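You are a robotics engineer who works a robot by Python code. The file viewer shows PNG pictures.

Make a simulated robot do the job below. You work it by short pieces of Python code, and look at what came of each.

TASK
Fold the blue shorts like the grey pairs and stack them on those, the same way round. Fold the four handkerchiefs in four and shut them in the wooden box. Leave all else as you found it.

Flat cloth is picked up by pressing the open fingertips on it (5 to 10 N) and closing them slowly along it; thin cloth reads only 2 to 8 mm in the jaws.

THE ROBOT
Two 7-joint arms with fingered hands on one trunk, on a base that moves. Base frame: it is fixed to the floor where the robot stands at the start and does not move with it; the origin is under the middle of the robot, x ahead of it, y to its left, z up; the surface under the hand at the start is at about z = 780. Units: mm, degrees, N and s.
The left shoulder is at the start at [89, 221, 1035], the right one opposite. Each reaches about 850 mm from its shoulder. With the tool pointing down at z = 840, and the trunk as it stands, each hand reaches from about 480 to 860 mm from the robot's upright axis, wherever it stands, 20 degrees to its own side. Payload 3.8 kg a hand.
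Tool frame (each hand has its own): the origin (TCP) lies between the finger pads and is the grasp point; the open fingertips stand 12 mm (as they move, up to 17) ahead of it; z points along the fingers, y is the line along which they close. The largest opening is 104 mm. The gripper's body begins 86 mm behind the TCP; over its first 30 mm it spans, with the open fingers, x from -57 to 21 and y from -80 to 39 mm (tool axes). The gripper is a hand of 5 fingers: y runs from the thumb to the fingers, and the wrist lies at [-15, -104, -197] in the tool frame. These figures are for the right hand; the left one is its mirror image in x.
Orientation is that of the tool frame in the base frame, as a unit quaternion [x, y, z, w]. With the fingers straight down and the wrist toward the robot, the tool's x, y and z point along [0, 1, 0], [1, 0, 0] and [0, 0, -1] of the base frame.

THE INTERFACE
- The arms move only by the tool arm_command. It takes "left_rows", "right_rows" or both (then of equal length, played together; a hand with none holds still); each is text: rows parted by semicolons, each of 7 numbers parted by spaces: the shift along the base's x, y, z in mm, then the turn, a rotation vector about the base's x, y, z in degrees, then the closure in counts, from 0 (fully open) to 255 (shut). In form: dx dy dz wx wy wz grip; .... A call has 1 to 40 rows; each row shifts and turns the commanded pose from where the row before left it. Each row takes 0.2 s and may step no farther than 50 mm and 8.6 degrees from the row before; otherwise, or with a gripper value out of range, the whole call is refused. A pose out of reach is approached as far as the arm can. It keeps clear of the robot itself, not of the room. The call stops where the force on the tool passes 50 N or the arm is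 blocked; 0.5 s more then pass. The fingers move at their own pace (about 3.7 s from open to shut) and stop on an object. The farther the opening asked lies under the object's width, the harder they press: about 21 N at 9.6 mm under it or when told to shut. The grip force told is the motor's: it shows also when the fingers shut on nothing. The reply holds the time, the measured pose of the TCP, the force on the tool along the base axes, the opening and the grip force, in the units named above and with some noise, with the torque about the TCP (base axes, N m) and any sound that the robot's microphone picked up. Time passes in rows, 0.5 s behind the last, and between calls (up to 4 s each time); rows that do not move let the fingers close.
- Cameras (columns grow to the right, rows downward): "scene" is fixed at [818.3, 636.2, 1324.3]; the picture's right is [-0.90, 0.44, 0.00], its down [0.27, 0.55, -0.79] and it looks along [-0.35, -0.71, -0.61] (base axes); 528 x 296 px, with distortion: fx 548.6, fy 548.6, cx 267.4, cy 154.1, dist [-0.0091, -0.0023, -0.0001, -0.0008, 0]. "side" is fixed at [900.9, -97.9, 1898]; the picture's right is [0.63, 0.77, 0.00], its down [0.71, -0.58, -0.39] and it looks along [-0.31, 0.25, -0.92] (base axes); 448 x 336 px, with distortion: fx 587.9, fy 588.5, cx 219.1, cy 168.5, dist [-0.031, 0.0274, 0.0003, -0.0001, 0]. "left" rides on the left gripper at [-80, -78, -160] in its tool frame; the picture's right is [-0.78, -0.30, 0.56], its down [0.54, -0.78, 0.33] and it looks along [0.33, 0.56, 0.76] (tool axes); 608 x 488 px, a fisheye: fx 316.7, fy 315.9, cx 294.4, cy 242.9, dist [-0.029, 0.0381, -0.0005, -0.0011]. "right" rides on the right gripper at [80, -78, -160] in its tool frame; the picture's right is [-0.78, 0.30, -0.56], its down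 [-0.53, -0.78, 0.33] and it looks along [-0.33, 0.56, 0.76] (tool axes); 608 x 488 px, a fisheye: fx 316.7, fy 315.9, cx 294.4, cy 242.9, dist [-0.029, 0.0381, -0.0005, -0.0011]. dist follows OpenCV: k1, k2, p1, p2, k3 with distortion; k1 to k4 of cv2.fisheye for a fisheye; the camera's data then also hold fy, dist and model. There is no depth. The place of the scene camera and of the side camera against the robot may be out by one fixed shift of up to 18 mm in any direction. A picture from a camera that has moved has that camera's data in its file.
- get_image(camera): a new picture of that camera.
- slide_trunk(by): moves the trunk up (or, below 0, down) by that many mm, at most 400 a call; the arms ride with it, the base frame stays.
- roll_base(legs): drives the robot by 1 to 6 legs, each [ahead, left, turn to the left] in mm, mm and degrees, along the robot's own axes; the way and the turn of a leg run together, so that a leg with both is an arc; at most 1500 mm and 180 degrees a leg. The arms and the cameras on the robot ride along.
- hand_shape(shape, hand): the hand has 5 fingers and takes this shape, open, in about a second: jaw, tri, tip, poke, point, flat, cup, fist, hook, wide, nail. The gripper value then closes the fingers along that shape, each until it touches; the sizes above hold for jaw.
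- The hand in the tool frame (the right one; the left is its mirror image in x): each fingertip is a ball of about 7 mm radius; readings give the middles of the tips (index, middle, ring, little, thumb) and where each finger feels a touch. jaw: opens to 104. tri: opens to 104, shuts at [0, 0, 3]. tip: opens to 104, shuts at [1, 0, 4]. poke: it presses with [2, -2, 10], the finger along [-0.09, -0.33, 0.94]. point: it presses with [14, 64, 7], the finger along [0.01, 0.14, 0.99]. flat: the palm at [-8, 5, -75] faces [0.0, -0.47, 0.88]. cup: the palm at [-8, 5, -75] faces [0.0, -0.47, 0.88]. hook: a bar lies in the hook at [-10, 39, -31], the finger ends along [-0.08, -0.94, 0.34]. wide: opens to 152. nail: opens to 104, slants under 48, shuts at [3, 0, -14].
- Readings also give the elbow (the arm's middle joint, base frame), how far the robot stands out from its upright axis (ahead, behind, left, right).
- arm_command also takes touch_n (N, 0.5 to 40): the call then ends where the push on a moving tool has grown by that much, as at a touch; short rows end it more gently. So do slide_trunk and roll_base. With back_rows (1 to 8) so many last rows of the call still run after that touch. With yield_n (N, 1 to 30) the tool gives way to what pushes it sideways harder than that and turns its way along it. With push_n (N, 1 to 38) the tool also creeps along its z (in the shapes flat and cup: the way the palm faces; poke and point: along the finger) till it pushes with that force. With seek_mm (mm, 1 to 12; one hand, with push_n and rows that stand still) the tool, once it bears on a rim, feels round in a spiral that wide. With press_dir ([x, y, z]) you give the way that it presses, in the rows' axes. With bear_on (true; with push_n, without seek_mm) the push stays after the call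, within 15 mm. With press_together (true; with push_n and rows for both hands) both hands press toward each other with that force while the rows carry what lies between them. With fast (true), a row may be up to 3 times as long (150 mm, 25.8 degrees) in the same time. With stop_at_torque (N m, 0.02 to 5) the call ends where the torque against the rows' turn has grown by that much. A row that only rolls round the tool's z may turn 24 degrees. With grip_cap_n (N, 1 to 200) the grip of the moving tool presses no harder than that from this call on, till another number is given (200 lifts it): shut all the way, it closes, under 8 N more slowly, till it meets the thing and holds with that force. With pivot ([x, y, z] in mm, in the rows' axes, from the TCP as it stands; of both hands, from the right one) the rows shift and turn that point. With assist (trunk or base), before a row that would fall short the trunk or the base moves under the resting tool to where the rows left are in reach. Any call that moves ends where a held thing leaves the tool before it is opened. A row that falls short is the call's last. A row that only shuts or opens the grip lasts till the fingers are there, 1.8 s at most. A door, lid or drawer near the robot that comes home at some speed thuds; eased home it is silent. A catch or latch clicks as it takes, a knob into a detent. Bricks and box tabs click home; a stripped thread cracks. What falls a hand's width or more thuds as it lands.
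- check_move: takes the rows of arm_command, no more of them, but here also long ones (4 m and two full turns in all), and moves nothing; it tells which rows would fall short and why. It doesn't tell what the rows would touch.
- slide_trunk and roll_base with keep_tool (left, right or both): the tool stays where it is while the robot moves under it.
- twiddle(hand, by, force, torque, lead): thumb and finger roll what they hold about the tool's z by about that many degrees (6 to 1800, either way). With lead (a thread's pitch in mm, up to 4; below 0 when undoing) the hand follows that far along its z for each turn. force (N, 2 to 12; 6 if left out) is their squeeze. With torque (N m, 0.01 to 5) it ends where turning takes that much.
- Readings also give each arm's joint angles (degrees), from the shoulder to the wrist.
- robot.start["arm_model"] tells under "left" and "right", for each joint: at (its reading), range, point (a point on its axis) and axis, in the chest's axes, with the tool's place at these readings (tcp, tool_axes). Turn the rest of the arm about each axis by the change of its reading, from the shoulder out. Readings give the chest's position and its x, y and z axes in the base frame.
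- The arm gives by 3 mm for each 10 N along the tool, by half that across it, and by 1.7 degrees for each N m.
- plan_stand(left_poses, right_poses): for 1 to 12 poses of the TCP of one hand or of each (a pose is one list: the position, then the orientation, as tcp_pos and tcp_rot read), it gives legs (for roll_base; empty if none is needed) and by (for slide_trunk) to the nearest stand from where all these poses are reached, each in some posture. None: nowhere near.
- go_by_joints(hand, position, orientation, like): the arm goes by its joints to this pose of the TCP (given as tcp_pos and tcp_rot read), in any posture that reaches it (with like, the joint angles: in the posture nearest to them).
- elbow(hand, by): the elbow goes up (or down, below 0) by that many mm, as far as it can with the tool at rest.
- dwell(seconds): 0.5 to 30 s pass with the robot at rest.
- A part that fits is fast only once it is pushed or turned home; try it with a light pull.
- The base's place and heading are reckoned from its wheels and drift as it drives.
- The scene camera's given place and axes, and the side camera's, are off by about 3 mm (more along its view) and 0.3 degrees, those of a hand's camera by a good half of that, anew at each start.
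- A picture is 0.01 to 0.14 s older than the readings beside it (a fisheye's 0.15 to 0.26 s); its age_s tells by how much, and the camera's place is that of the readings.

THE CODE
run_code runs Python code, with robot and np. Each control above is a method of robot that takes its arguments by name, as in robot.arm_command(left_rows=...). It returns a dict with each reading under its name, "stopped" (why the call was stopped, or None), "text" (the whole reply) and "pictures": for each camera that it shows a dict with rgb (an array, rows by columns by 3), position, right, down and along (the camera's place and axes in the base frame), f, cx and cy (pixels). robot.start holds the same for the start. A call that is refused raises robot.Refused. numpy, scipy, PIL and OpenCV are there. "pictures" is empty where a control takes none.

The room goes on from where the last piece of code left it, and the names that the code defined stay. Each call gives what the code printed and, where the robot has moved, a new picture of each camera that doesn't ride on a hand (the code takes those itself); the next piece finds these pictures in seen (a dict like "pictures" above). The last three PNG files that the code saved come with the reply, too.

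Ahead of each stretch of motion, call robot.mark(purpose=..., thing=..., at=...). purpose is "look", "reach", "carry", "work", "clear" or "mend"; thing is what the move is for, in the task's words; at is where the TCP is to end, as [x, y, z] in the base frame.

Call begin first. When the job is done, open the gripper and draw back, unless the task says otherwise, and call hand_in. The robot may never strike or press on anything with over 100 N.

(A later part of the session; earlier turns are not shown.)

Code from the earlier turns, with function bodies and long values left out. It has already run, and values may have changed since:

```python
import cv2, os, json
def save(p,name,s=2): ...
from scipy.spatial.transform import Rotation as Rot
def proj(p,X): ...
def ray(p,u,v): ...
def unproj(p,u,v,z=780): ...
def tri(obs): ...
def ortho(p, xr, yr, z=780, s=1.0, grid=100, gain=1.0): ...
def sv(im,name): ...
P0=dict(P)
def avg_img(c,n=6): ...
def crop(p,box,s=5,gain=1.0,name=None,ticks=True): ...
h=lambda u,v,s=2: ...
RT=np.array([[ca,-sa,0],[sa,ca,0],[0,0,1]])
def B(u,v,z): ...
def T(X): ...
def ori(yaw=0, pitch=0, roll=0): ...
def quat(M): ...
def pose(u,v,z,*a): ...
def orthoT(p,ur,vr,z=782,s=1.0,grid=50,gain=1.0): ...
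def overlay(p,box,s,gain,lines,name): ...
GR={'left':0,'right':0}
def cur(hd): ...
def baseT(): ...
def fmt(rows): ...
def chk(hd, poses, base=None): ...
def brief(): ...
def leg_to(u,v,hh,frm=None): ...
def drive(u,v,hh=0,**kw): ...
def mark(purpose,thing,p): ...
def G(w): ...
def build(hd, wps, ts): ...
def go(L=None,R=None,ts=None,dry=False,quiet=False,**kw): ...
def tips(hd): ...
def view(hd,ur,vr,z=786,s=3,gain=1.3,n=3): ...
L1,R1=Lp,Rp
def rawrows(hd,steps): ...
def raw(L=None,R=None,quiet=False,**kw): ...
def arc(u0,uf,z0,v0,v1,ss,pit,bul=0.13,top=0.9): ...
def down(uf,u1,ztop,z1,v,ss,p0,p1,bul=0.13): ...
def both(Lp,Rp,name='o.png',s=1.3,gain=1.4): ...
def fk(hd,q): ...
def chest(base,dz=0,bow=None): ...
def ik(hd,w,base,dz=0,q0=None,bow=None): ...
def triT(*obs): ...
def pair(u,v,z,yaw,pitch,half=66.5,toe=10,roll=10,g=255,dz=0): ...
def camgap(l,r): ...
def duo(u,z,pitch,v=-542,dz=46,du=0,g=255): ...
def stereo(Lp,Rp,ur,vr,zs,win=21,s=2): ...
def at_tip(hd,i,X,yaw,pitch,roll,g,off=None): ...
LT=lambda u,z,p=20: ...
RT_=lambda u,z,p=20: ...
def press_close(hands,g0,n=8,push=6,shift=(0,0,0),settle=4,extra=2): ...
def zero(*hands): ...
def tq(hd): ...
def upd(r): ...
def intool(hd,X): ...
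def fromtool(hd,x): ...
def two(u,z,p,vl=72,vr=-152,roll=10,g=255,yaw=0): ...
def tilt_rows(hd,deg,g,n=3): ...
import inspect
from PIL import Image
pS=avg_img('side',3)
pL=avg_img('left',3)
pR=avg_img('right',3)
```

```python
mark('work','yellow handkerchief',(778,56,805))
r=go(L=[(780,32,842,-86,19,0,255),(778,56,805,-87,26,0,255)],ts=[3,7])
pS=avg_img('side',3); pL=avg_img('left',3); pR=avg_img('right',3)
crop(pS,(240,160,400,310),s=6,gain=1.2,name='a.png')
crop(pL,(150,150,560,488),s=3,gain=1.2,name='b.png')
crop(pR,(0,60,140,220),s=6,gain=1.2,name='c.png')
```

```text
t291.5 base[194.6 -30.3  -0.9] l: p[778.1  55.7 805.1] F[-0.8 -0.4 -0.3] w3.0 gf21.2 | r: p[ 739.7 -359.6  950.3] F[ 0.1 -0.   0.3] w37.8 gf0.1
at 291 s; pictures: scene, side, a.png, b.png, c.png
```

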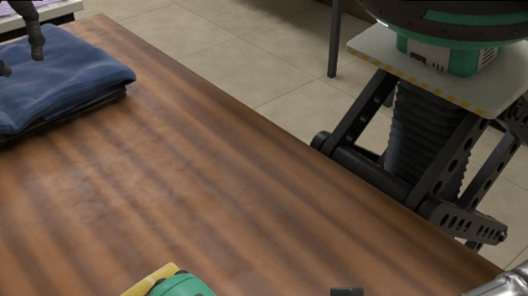

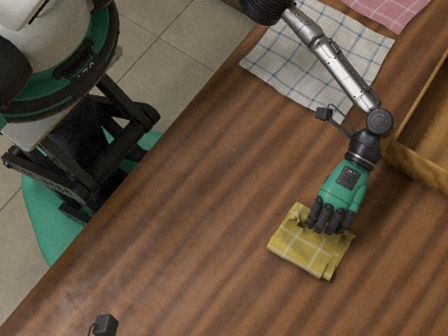

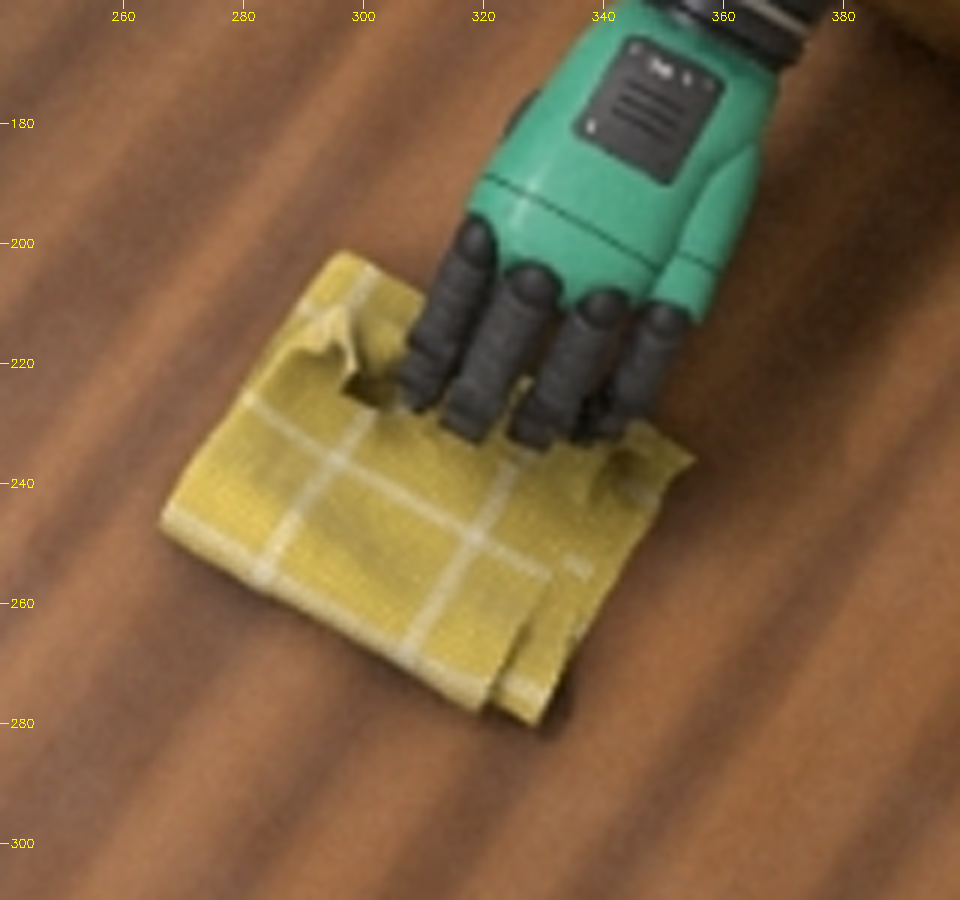

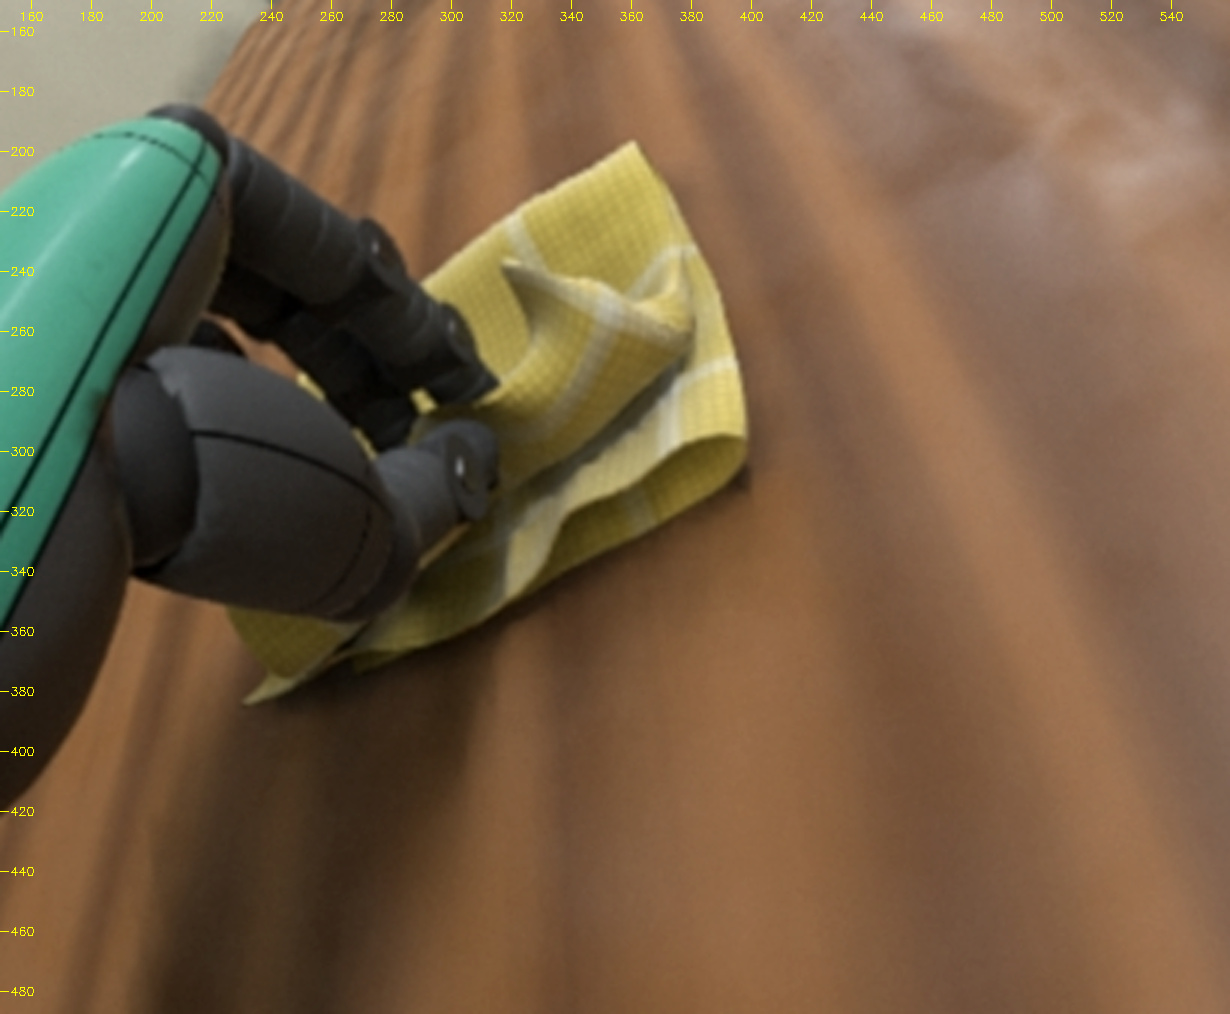

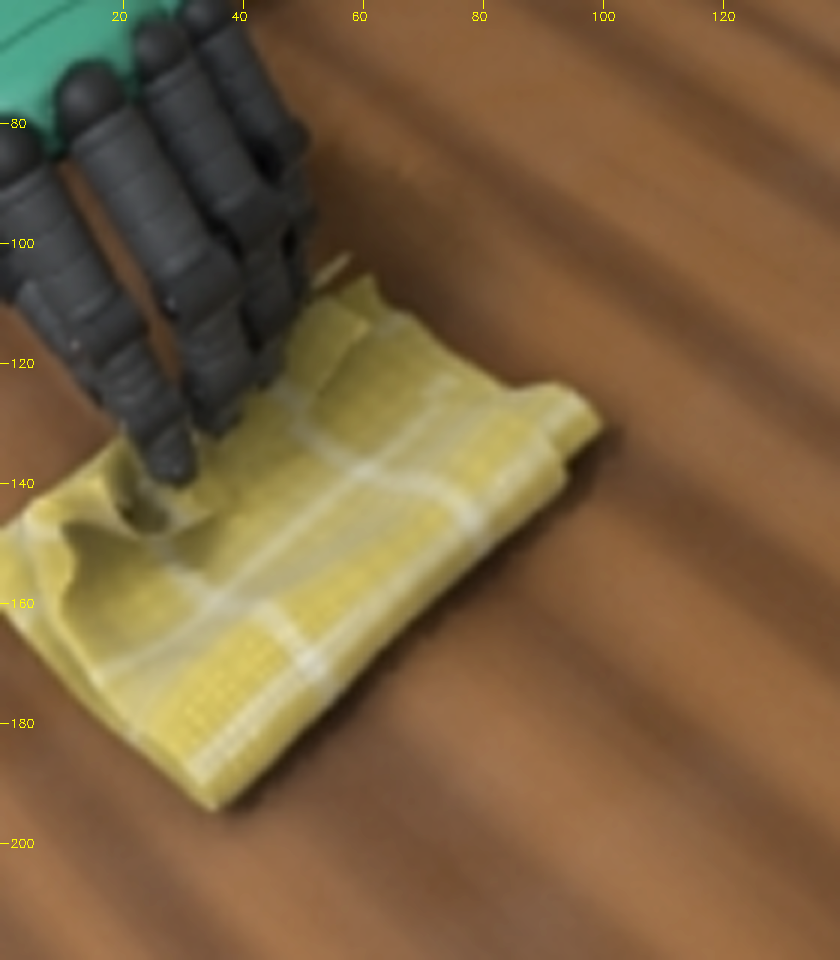

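```python
mark('clear','yellow handkerchief',(779,62,860))
r=go(L=[(778,60,809,-87,26,0,G(14)),(777,72,818,-87,24,0,G(28)),(778,66,858,-87,12,0,G(38))],ts=[3,6,10])
pS=avg_img('side',3); pL=avg_img('left',3); pR=avg_img('right',3)
crop(pS,(240,160,400,310),s=6,gain=1.2,name='a.png')
crop(pL,(200,150,480,420),s=4,gain=1.2,name='b.png')
crop(pR,(0,60,140,220),s=6,gain=1.2,name='c.png')
```

```text
t293.9 base[194.6 -30.3  -0.9] l: p[777.9  66.1 858. ] F[-0.8 -0.1  0.3] w36.5 gf0.1 | r: p[ 739.7 -359.9  950.2] F[ 0.2 -0.1  0.4] w37.8 gf0.1
at 294 s; pictures: scene, side, a.png, b.png, c.png
```

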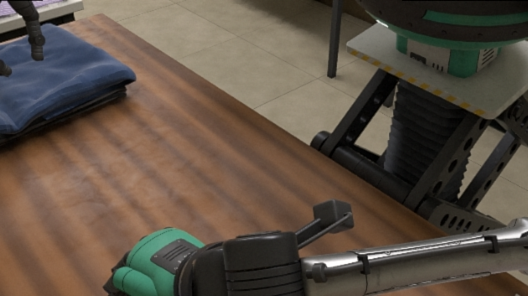

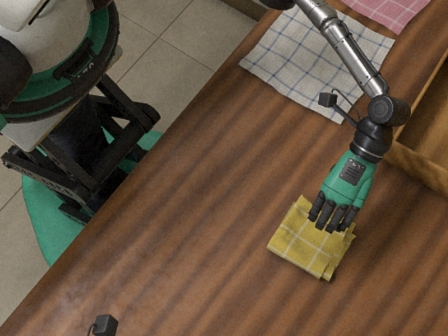

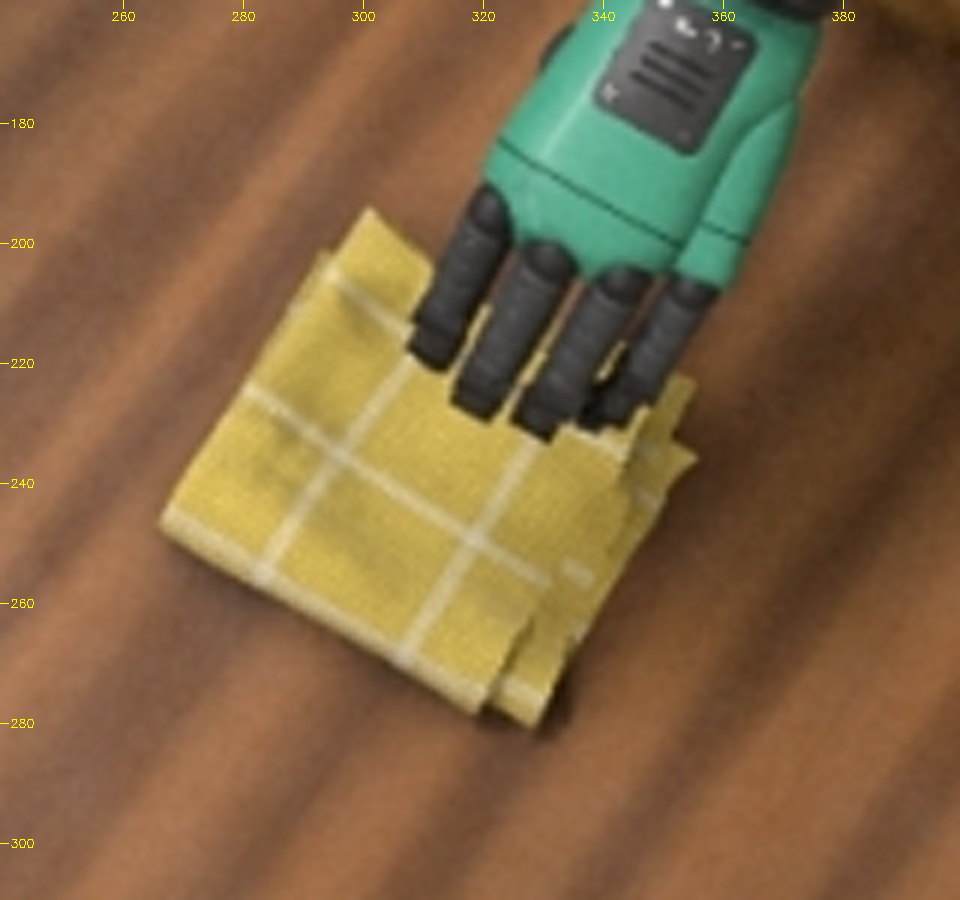

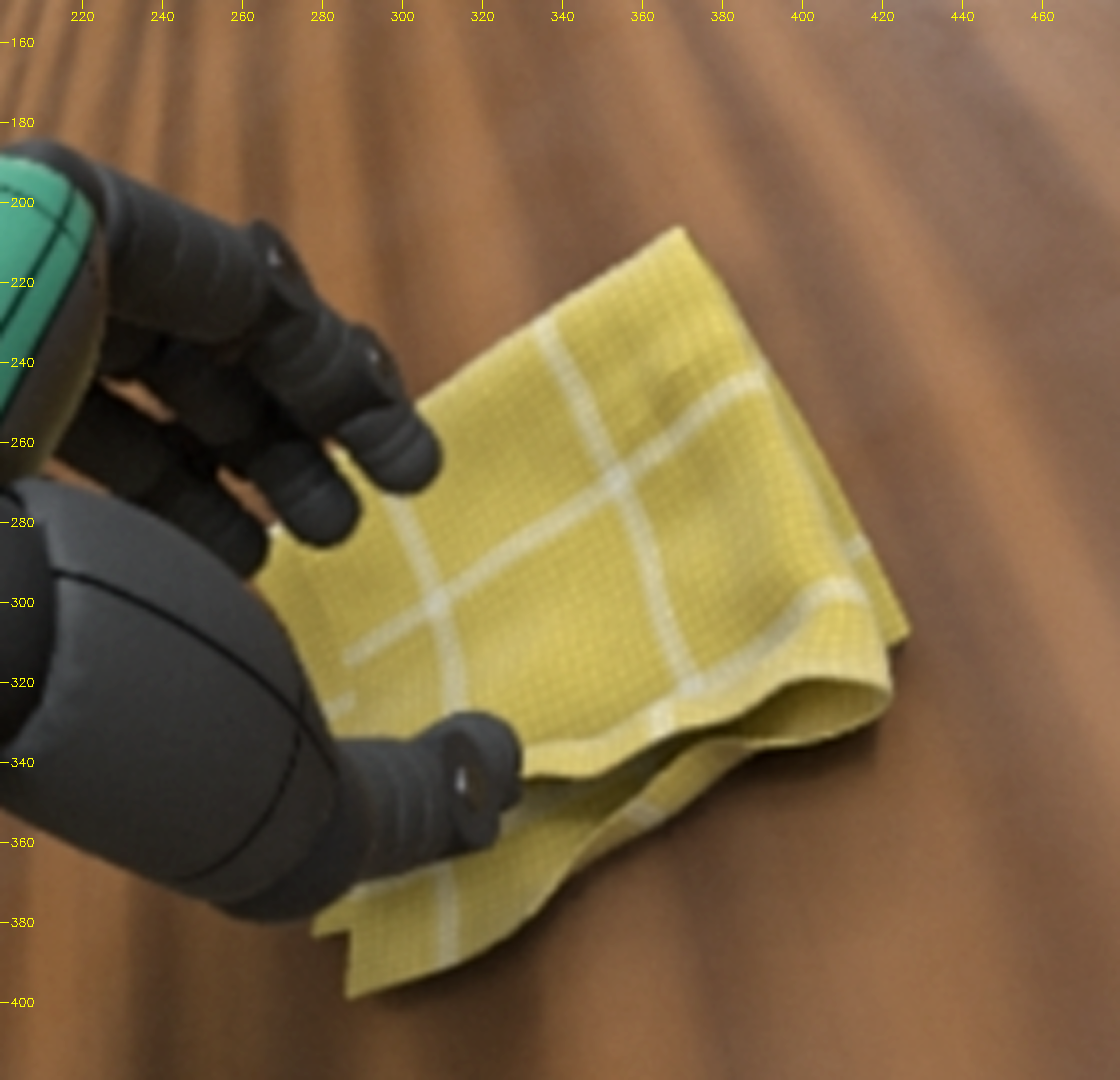

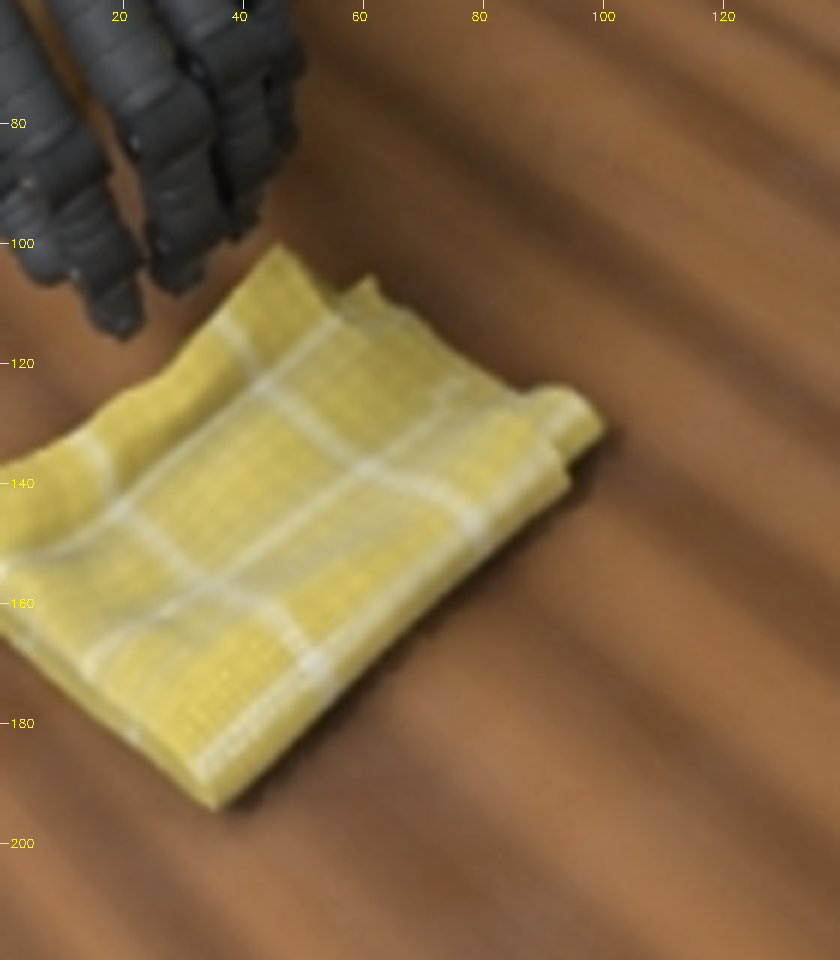

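```python
print('fold near',T(unproj(pL,369,206,792)).round(1),T(unproj(pR,35,194,790)).round(1),T(unproj(pS,266,247,790)).round(1))
print('fold far outer',T(unproj(pR,94,140,792)).round(1),T(unproj(pS,319,278,792)).round(1))
print('fold far inner',T(unproj(pR,100,131,790)).round(1),T(unproj(pS,329,280,790)).round(1))
print('top near',T(unproj(pL,422,323,795)).round(1),T(unproj(pS,301,194,795)).round(1))
print('bot near',T(unproj(pL,427,307,785)).round(1))
print('top far',T(unproj(pL,287,399,795)).round(1),T(unproj(pR,46,100,795)).round(1),T(unproj(pS,355,223,795)).round(1))
print('bot far',T(unproj(pR,62,105,786)).round(1),T(unproj(pS,355.5,236,786)).round(1))
print(type(P0),[k for k in P0] if isinstance(P0,dict) else '')
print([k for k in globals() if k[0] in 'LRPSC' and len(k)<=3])
```

```text
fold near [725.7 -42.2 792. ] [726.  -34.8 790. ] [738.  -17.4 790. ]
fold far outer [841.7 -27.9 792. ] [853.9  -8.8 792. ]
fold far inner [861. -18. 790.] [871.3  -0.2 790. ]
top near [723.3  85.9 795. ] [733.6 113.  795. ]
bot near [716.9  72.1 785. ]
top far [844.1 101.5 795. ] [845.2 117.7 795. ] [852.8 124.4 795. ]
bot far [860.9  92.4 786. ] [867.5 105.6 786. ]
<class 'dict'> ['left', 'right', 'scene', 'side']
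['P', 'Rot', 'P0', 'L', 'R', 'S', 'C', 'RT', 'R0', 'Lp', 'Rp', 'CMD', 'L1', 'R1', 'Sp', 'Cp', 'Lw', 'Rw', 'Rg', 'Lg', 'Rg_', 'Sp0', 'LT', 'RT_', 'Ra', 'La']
at 294 s; pictures: none, as the robot has not moved
```

```python
print(brief())
def big(p,name,s=2.2,gain=1.3):
    a=np.clip(np.asarray(p['rgb']).astype(float)*gain,0,255).astype(np.uint8)
    Image.fromarray(a).resize((int(a.shape[1]*s),int(a.shape[0]*s)),Image.LANCZOS).save(name)
big(P0['left'],'a.png'); big(P0['right'],'b.png'); big(L1,'c.png')
for p in (P0['left'],P0['right'],L1,R1): print(T(p['position']).round(0))
```

```text
t293.9 base[194.6 -30.3  -0.9] l: p[777.9  66.1 858. ] F[-0.8 -0.1  0.3] w36.5 gf0.1 | r: p[ 739.7 -359.9  950.2] F[ 0.2 -0.1  0.4] w37.8 gf0.1  
None
[ 466.  126. 1134.]
[ 376. -168. 1036.]
[ 667.  211. 1134.]
[ 658.  -97. 1036.]
at 294 s; pictures: a.png, b.png, c.png
```

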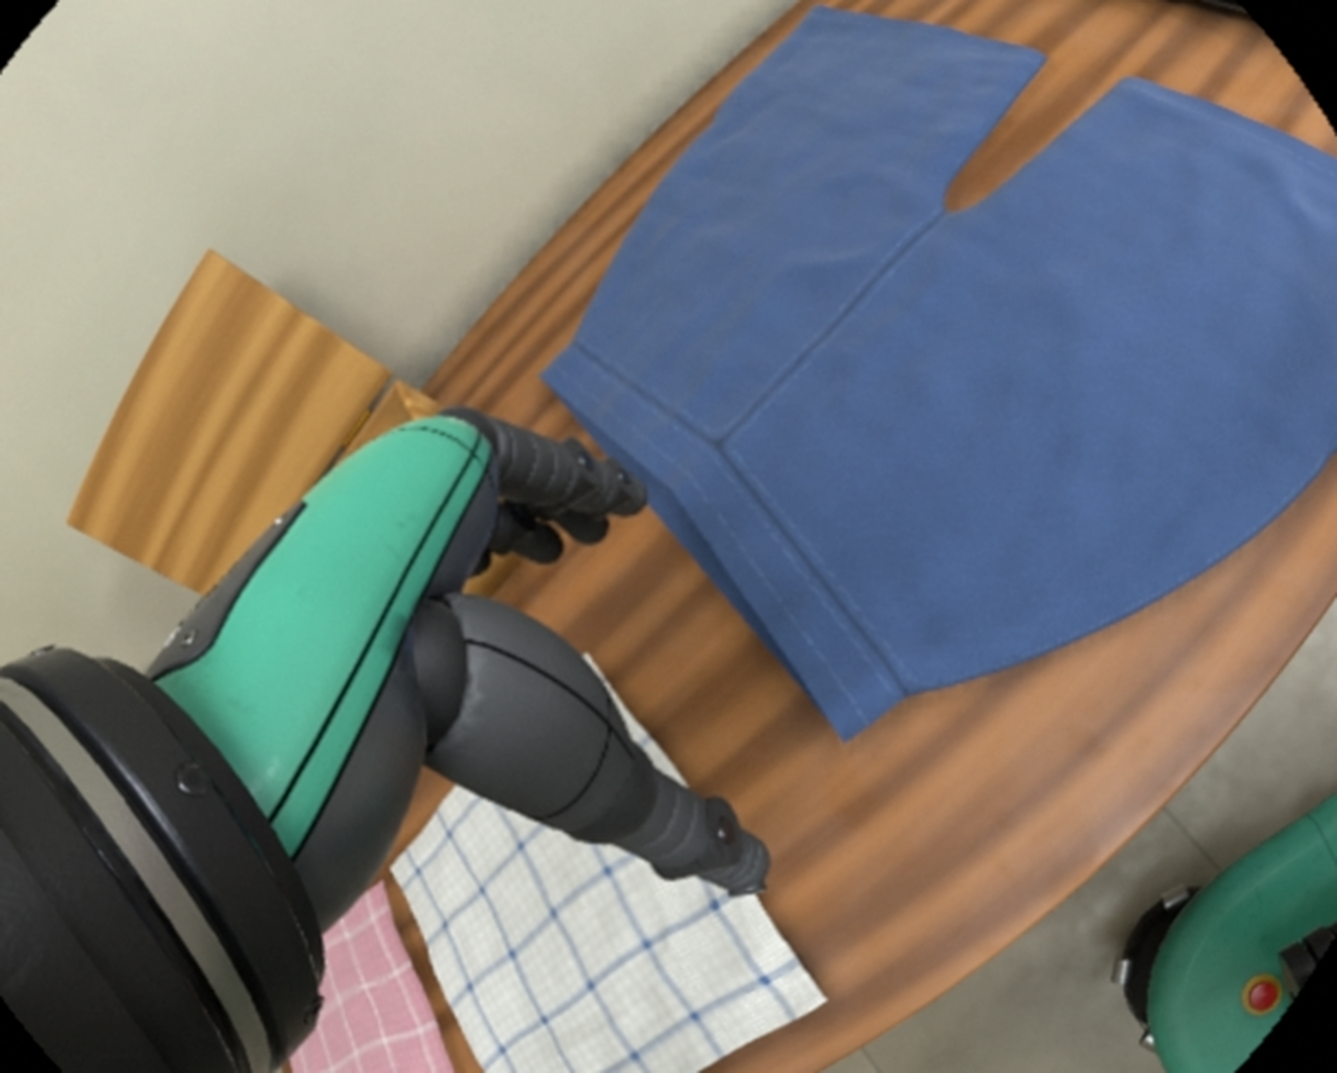

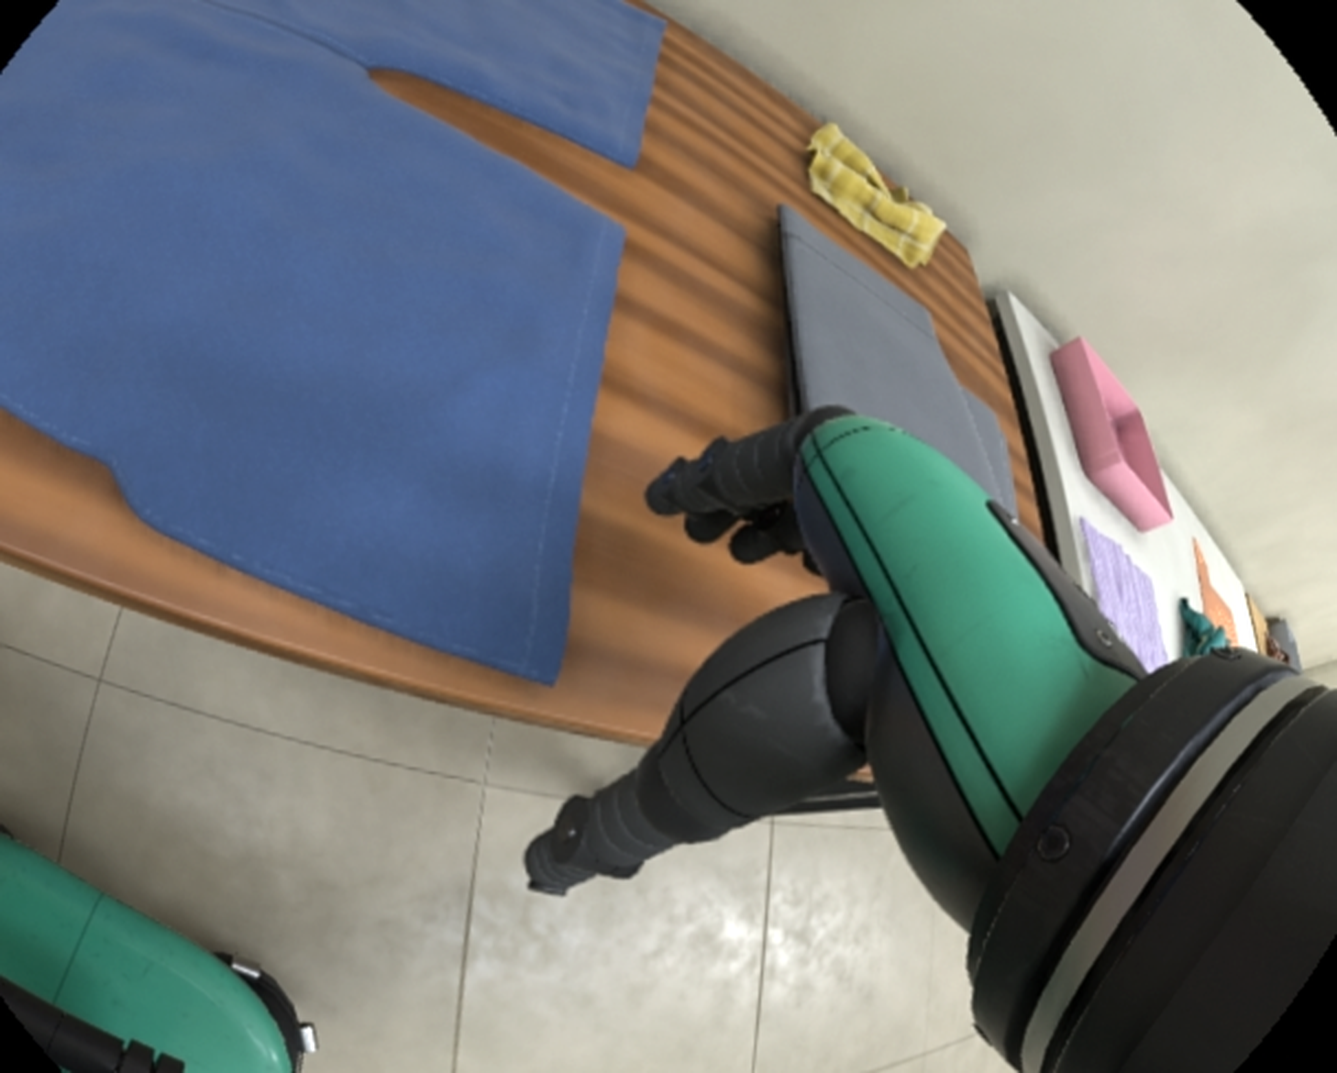

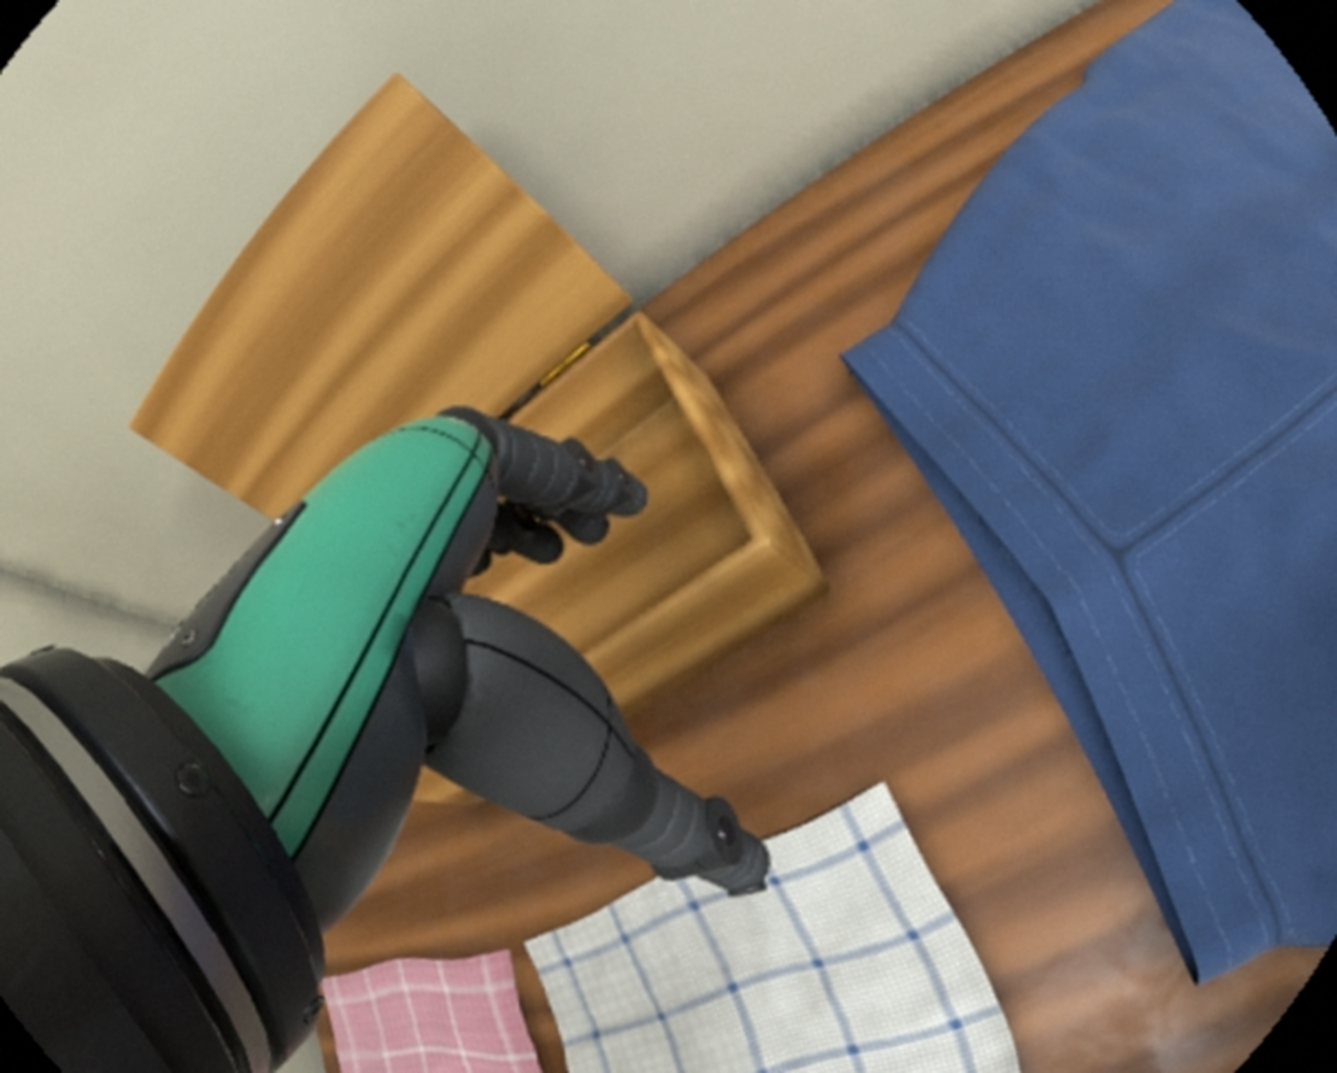

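```python
k=2.2
def ray(p,a,b):
    X=unproj(p,a,b,0.0); o=np.array(p['position'],float); d=np.array(X)-o; d/=np.linalg.norm(d)
    return o,d
print('bottom near-right L1',T(unproj(L1,826/k,585/k,783)).round(0),' side',T(unproj(pS,1143/3,473/3,783)).round(0))
for z in(845,850,855,860,865):
    print(z,'top near-right',T(unproj(L1,768/k,541/k,z)).round(0),'side',T(unproj(pS,1173/3,423/3,z)).round(0),'back-right',T(unproj(L1,641/k,311/k,z)).round(0))
print('lid top right',triT((L1,397/k,73/k),(P0['left'],210/k,249/k)))
print('lid top left',triT((L1,131/k,427/k),(P0['left'],68/k,522/k)))
print('lid bottom right',triT((L1,632/k,301/k),(P0['left'],391/k,374/k)))
print('box back right',triT((L1,641/k,311/k),(P0['left'],398/k,380/k)))
for nm,(a,b) in dict(wfr=(885,783),wfl=(525,942),pfr=(508,951)).items(): print(nm,T(unproj(L1,a/k,b/k,784)).round(0))
for nm,(a,b) in dict(wfr=(1023,373),wfl=(1185,121),pfr=(1196,104),wnr=(720,192)).items(): print(nm,'side',T(unproj(pS,a/3,b/3,784)).round(0))
```

```text
Traceback (most recent call last):
  File "code97", line 3, in ray
    X=unproj(p,a,b,0.0); o=np.array(p['position'],float); d=np.array(X)-o; d/=np.linalg.norm(d)
  File "code2", line 26, in unproj
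    d=ray(p,u,v); t=(z-p['position'][2])/d[2]; return p['position']+t*d
  File "code97", line 3, in ray
    X=unproj(p,a,b,0.0); o=np.array(p['position'],float); d=np.array(X)-o; d/=np.linalg.norm(d)
  File "code2", line 26, in unproj
    d=ray(p,u,v); t=(z-p['position'][2])/d[2]; return p['position']+t*d
RecursionError: maximum recursion depth exceeded
at 294 s; pictures: none, as the robot has not moved
```

```python
def ray(p,u,v):
    K=np.array([[p['f'],0,p['cx']],[0,p['fy'],p['cy']],[0,0,1.]])
    pt=np.array([[[u,v]]],float)
    if p['model']=='fisheye': a=cv2.fisheye.undistortPoints(pt,K,np.array(p['dist'],float))[0,0]
    else: a=cv2.undistortPoints(pt,K,np.array(p['dist'],float))[0,0]
    d=a[0]*p['right']+a[1]*p['down']+p['along']; return d/np.linalg.norm(d)
kk=2.2
print('bottom near-right L1',T(unproj(L1,826/kk,585/kk,783)).round(0),' side',T(unproj(pS,1143/3,473/3,783)).round(0))
for z in(845,850,855,860,865):
    print(z,'top near-right',T(unproj(L1,768/kk,541/kk,z)).round(0),'side',T(unproj(pS,1173/3,423/3,z)).round(0),'back-right',T(unproj(L1,641/kk,311/kk,z)).round(0))
print('lid top right',triT((L1,397/kk,73/kk),(P0['left'],210/kk,249/kk)))
print('lid top left',triT((L1,131/kk,427/kk),(P0['left'],68/kk,522/kk)))
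print('lid bottom right',triT((L1,632/kk,301/kk),(P0['left'],391/kk,374/kk)))
print('box back right',triT((L1,641/kk,311/kk),(P0['left'],398/kk,380/kk)))
for nm,(a,b) in dict(wfr=(885,783),wfl=(525,942),pfr=(508,951)).items(): print(nm,T(unproj(L1,a/kk,b/kk,784)).round(0))
for nm,(a,b) in dict(wfr=(1023,373),wfl=(1185,121),pfr=(1196,104),wnr=(720,192)).items(): print(nm,'side',T(unproj(pS,a/3,b/3,784)).round(0))
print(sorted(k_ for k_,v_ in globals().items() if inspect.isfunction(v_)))
```

```text
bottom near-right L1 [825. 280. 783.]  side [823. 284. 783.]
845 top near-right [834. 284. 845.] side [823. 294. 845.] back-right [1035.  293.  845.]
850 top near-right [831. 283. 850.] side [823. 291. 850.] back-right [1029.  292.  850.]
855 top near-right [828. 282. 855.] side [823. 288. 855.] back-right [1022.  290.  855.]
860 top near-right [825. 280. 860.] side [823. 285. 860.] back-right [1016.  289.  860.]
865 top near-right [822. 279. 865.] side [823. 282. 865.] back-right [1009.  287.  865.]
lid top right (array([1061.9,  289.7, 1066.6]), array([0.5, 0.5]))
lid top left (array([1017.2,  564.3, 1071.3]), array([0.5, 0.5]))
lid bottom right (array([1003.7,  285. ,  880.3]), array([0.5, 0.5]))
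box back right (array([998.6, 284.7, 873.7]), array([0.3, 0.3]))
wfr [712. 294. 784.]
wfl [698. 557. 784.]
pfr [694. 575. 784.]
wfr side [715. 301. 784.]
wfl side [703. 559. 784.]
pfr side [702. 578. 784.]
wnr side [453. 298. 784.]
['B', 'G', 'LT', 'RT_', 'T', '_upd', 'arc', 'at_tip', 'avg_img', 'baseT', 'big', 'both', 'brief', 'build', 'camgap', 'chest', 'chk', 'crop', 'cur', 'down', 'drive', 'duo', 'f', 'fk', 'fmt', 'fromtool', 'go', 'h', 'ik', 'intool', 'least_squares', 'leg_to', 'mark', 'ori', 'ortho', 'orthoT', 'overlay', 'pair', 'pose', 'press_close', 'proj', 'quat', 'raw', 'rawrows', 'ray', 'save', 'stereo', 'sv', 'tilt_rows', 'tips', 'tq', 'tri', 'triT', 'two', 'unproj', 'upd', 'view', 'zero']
at 294 s; pictures: none, as the robot has not moved
```

```python
mark('reach','yellow handkerchief',(783,-24,798))
r=go(L=[(781,0,850,-85,2,0,G(30)),(783,-24,818,-85,-2.4,0,G(28))],ts=[4,7])
p,im=view('left',(700,880),(-90,120),z=790,s=4)
Image.fromarray(im).save('a.png')
pR=avg_img('right',3); im=orthoT(pR,(700,880),(-90,120),790,4,grid=20,gain=1.3)
for t in tips('left'): cv2.circle(im,(int((120-t[1])*4),int((880-t[0])*4)),28,(255,0,0),1)
Image.fromarray(im).save('b.png'); print(tips('left'))
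```

```text
t295.8 base[194.6 -30.3  -0.9] l: p[783.3 -24.  817.9] F[0.  0.1 0.6] w28.9 gf0.0 | r: p[ 739.8 -359.7  950.2] F[0.  0.  0.3] w37.8 gf0.1  
[[779.4 -45.6 813.4]
 [796.  -45.1 813.4]
 [812.9 -43.2 816.9]
 [828.1 -45.2 829. ]
 [781.9  -1.5 815.5]]
at 296 s; pictures: scene, side, a.png, b.png
```

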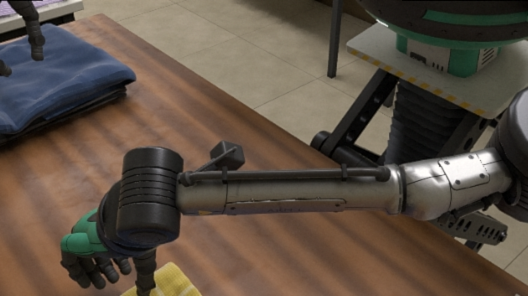

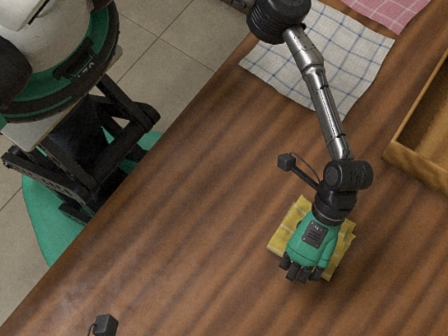

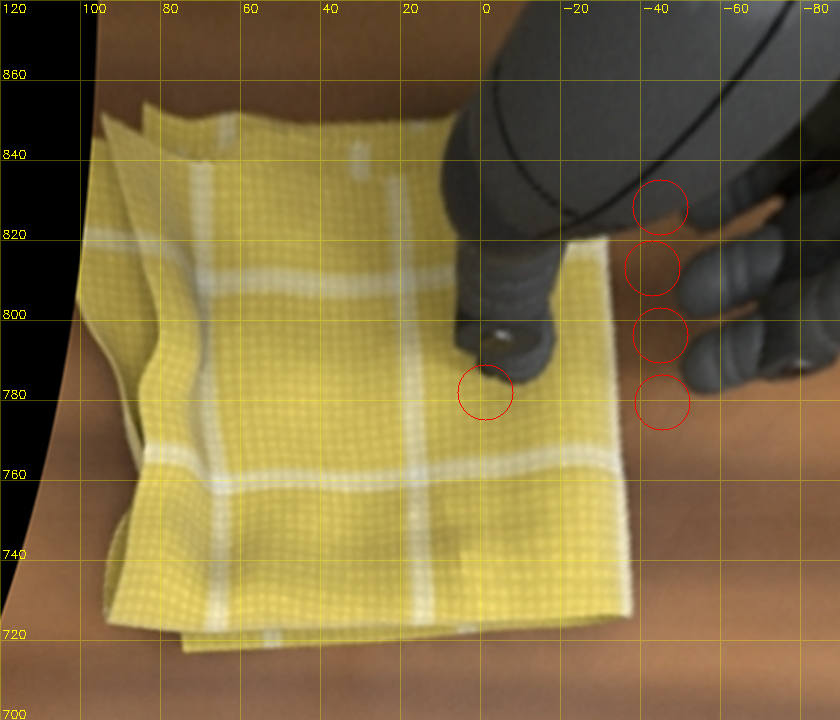

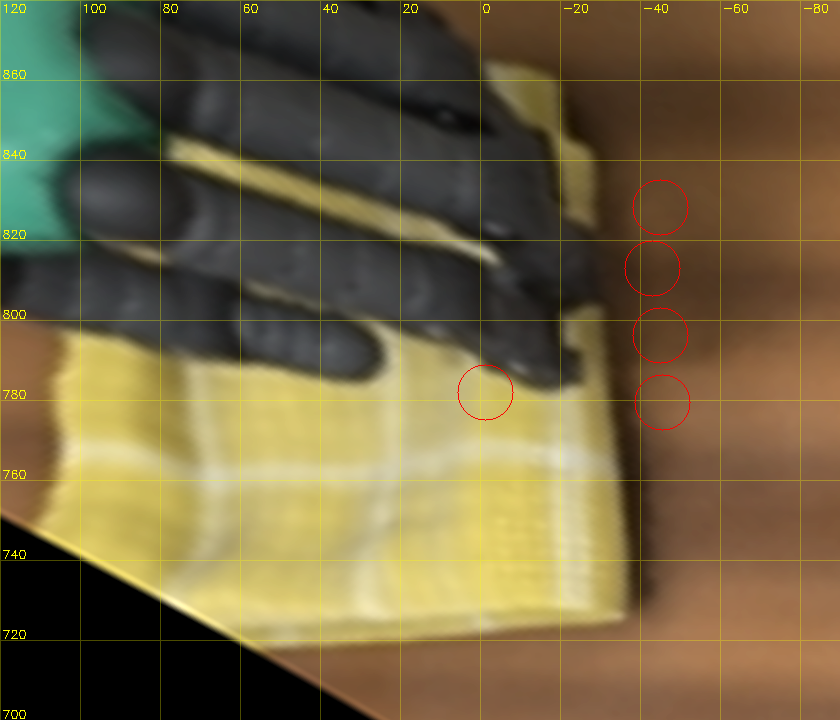

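```python
zero('left')
r=go(L=[(783.5,-23,797,-85.5,-2.4,0,G(28))],ts=[4])
r=raw(L=[(0,0,0,G(28))]*5,push_n=8,press_dir=[0,0,-1])
print(tq('left')); print(tips('left')); print(r['text'][-900:])
```

```text
t296.9 base[194.6 -30.3  -0.9] l: p[784.3 -23.  797.4] F[0.1 0.1 0. ] w28.9 gf0.1 | r: p[ 739.8 -359.6  950.2] F[0.  0.  0.3] w37.8 gf0.1  
t298.3 base[194.6 -30.3  -0.9] l: p[783.8 -23.7 792.9] F[0.3 0.5 8.9] w30.0 gf0.1 | r: p[ 739.1 -359.7  950.4] F[-0.1 -0.2  0.4] w37.8 gf0.0  
Fz=-8.3 Fy=-0.7 bears at y=16 x=-6 touch=[[-10.5, 21.2, 11.1], None, None, None, None]
[[780.2 -43.7 787.9]
 [796.1 -43.3 788.6]
 [813.5 -42.9 791.8]
 [828.6 -44.9 803.8]
 [782.   -1.3 790.9]]
]
left_joint angles: [77.5, 20.3, -75.1, 61.2, 95.8, -62.8, -52.9]
left_elbow: [440.0, 384.2, 1028.0]
right_tcp_pos: [805.9, -161.8, 950.4]
right_tcp_rot: [0.534, 0.836, 0.069, -0.111]
right_wrist_force: [-0.1, -0.2, 0.4]
right_mean force: [-0.03, -0.1, 0.35]
right_wrist_torque: [0.0, 0.02, 0.02]
right_width: 37.8
right_gripper_force: 0.0
right_shape: jaw
right_fingertips: [[5.8, 25.5, 4.2], [-10.9, 26.0, 4.0], [-28.4, 27.2, 0.9], [-41.9, 27.9, -11.6], [0.2, -27.3, 3.1]]
right_joint angles: [67.7, 75.8, -51.9, 100.3, 90.2, -59.5, 14.4]
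right_elbow: [458.0, -429.1, 1092.9]
left joints allow a turn about the tool's z of: [30.0, -170.0]
trunk travel left (down, up): [-207.0, 250.0]
robot x, y, heading: [196.0, 19.7, 13.7]
stands out: [650.0, 390.0, 370.0, 570.0]
chest position: [212.7, 24.1, 1133.2]
chest axes: [[0.9582, 0.2353, -0.1629], [-0.2385, 0.9711, 0.0001], [0.1582, 0.0387, 0.9866]]
at 298 s; pictures: scene, side
```

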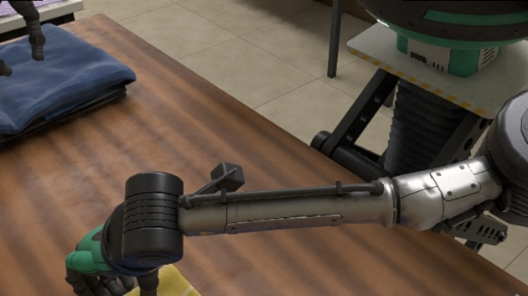

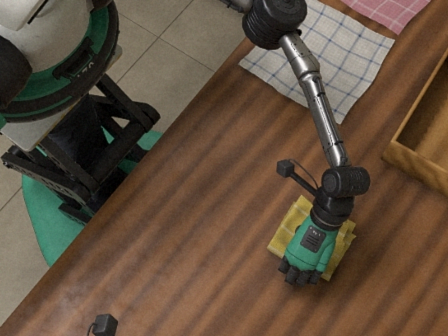

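```python
def close_rows(hd,g0,n=8,shift=10,tilt=0.0,pre=2,extra=2):
    # shift: mm toward the thumb in all; tilt: degrees of pitch added in the first rows
    p,M=cur(hd); y=M[:,1].copy(); y[2]=0; y/=np.linalg.norm(y)
    ax=np.cross(y,[0,0,1.]) # + turns the fingers (y) upward = thumb lower
    rows=[]
    for i in range(pre): rows.append([0,0,0]+list(RT@ax*tilt/pre)+[g0])
    for g in np.linspace(g0,255,n+1)[1:]: rows.append(list(RT@(-y*shift/n))+[0,0,0,g])
    rows+= [[0,0,0,0,0,0,255]]*extra
    return rows
rows=close_rows('left',G(28),n=7,shift=11,tilt=1.1)
print(np.array(rows)[:3])
M0=cur('left')[1]; M1=Rot.from_rotvec(np.array(rows[0][3:6])*20,degrees=True).as_matrix()
print('tool y z-comp after test tilt',(M1@RT@M0)[2,1],'before',M0[2,1])
```

```text
[[  0.    0.    0.   -0.5  -0.3   0.  186.3]
 [  0.    0.    0.   -0.5  -0.3   0.  186.3]
 [ -0.9   1.3   0.    0.    0.    0.  196.2]]
tool y z-comp after test tilt 0.151283875279923 before -0.0401084878751789
at 298 s; pictures: none, as the robot has not moved
```

```python
mark('reach','yellow handkerchief',(783,-13,793))
r=upd(robot.arm_command(left_rows=fmt(rows),push_n=8,press_dir=[0,0,-1])); GR['left']=255; brief(); print(tq('left'))
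pL=avg_img('left',3); crop(pL,(200,190,440,420),s=4,gain=1.2,name='a.png')
mark('carry','yellow handkerchief',(783,0,850))
r=go(L=[(783,2,850,-85.5,-6,0,255)],ts=[5])
pL=avg_img('left',3); pR=avg_img('right',3)
crop(pL,(180,190,480,480),s=3,gain=1.2,name='b.png'); crop(pR,(0,70,150,220),s=6,gain=1.2,name='c.png')
```

```text
t301.0 base[194.6 -30.3  -0.9] l: p[780.6 -15.2 792. ] F[ 1.4 -1.3  9.5] w6.2 gf20.9 | r: p[ 739.2 -359.8  950.5] F[ 0.1 -0.1  0.4] w37.8 gf0.1  
Fz=-8.9 Fy=1.4 bears at y=10 x=0 touch=[[-10.1, 10.9, 12.7], None, None, None, None]
t302.5 base[194.6 -30.3  -0.9] l: p[782.2   4.5 844.6] F[0.4 0.6 0.4] w2.4 gf21.3 | r: p[ 739.7 -359.7  950.4] F[0.  0.  0.4] w37.8 gf0.1
at 302 s; pictures: scene, side, a.png, b.png, c.png
```

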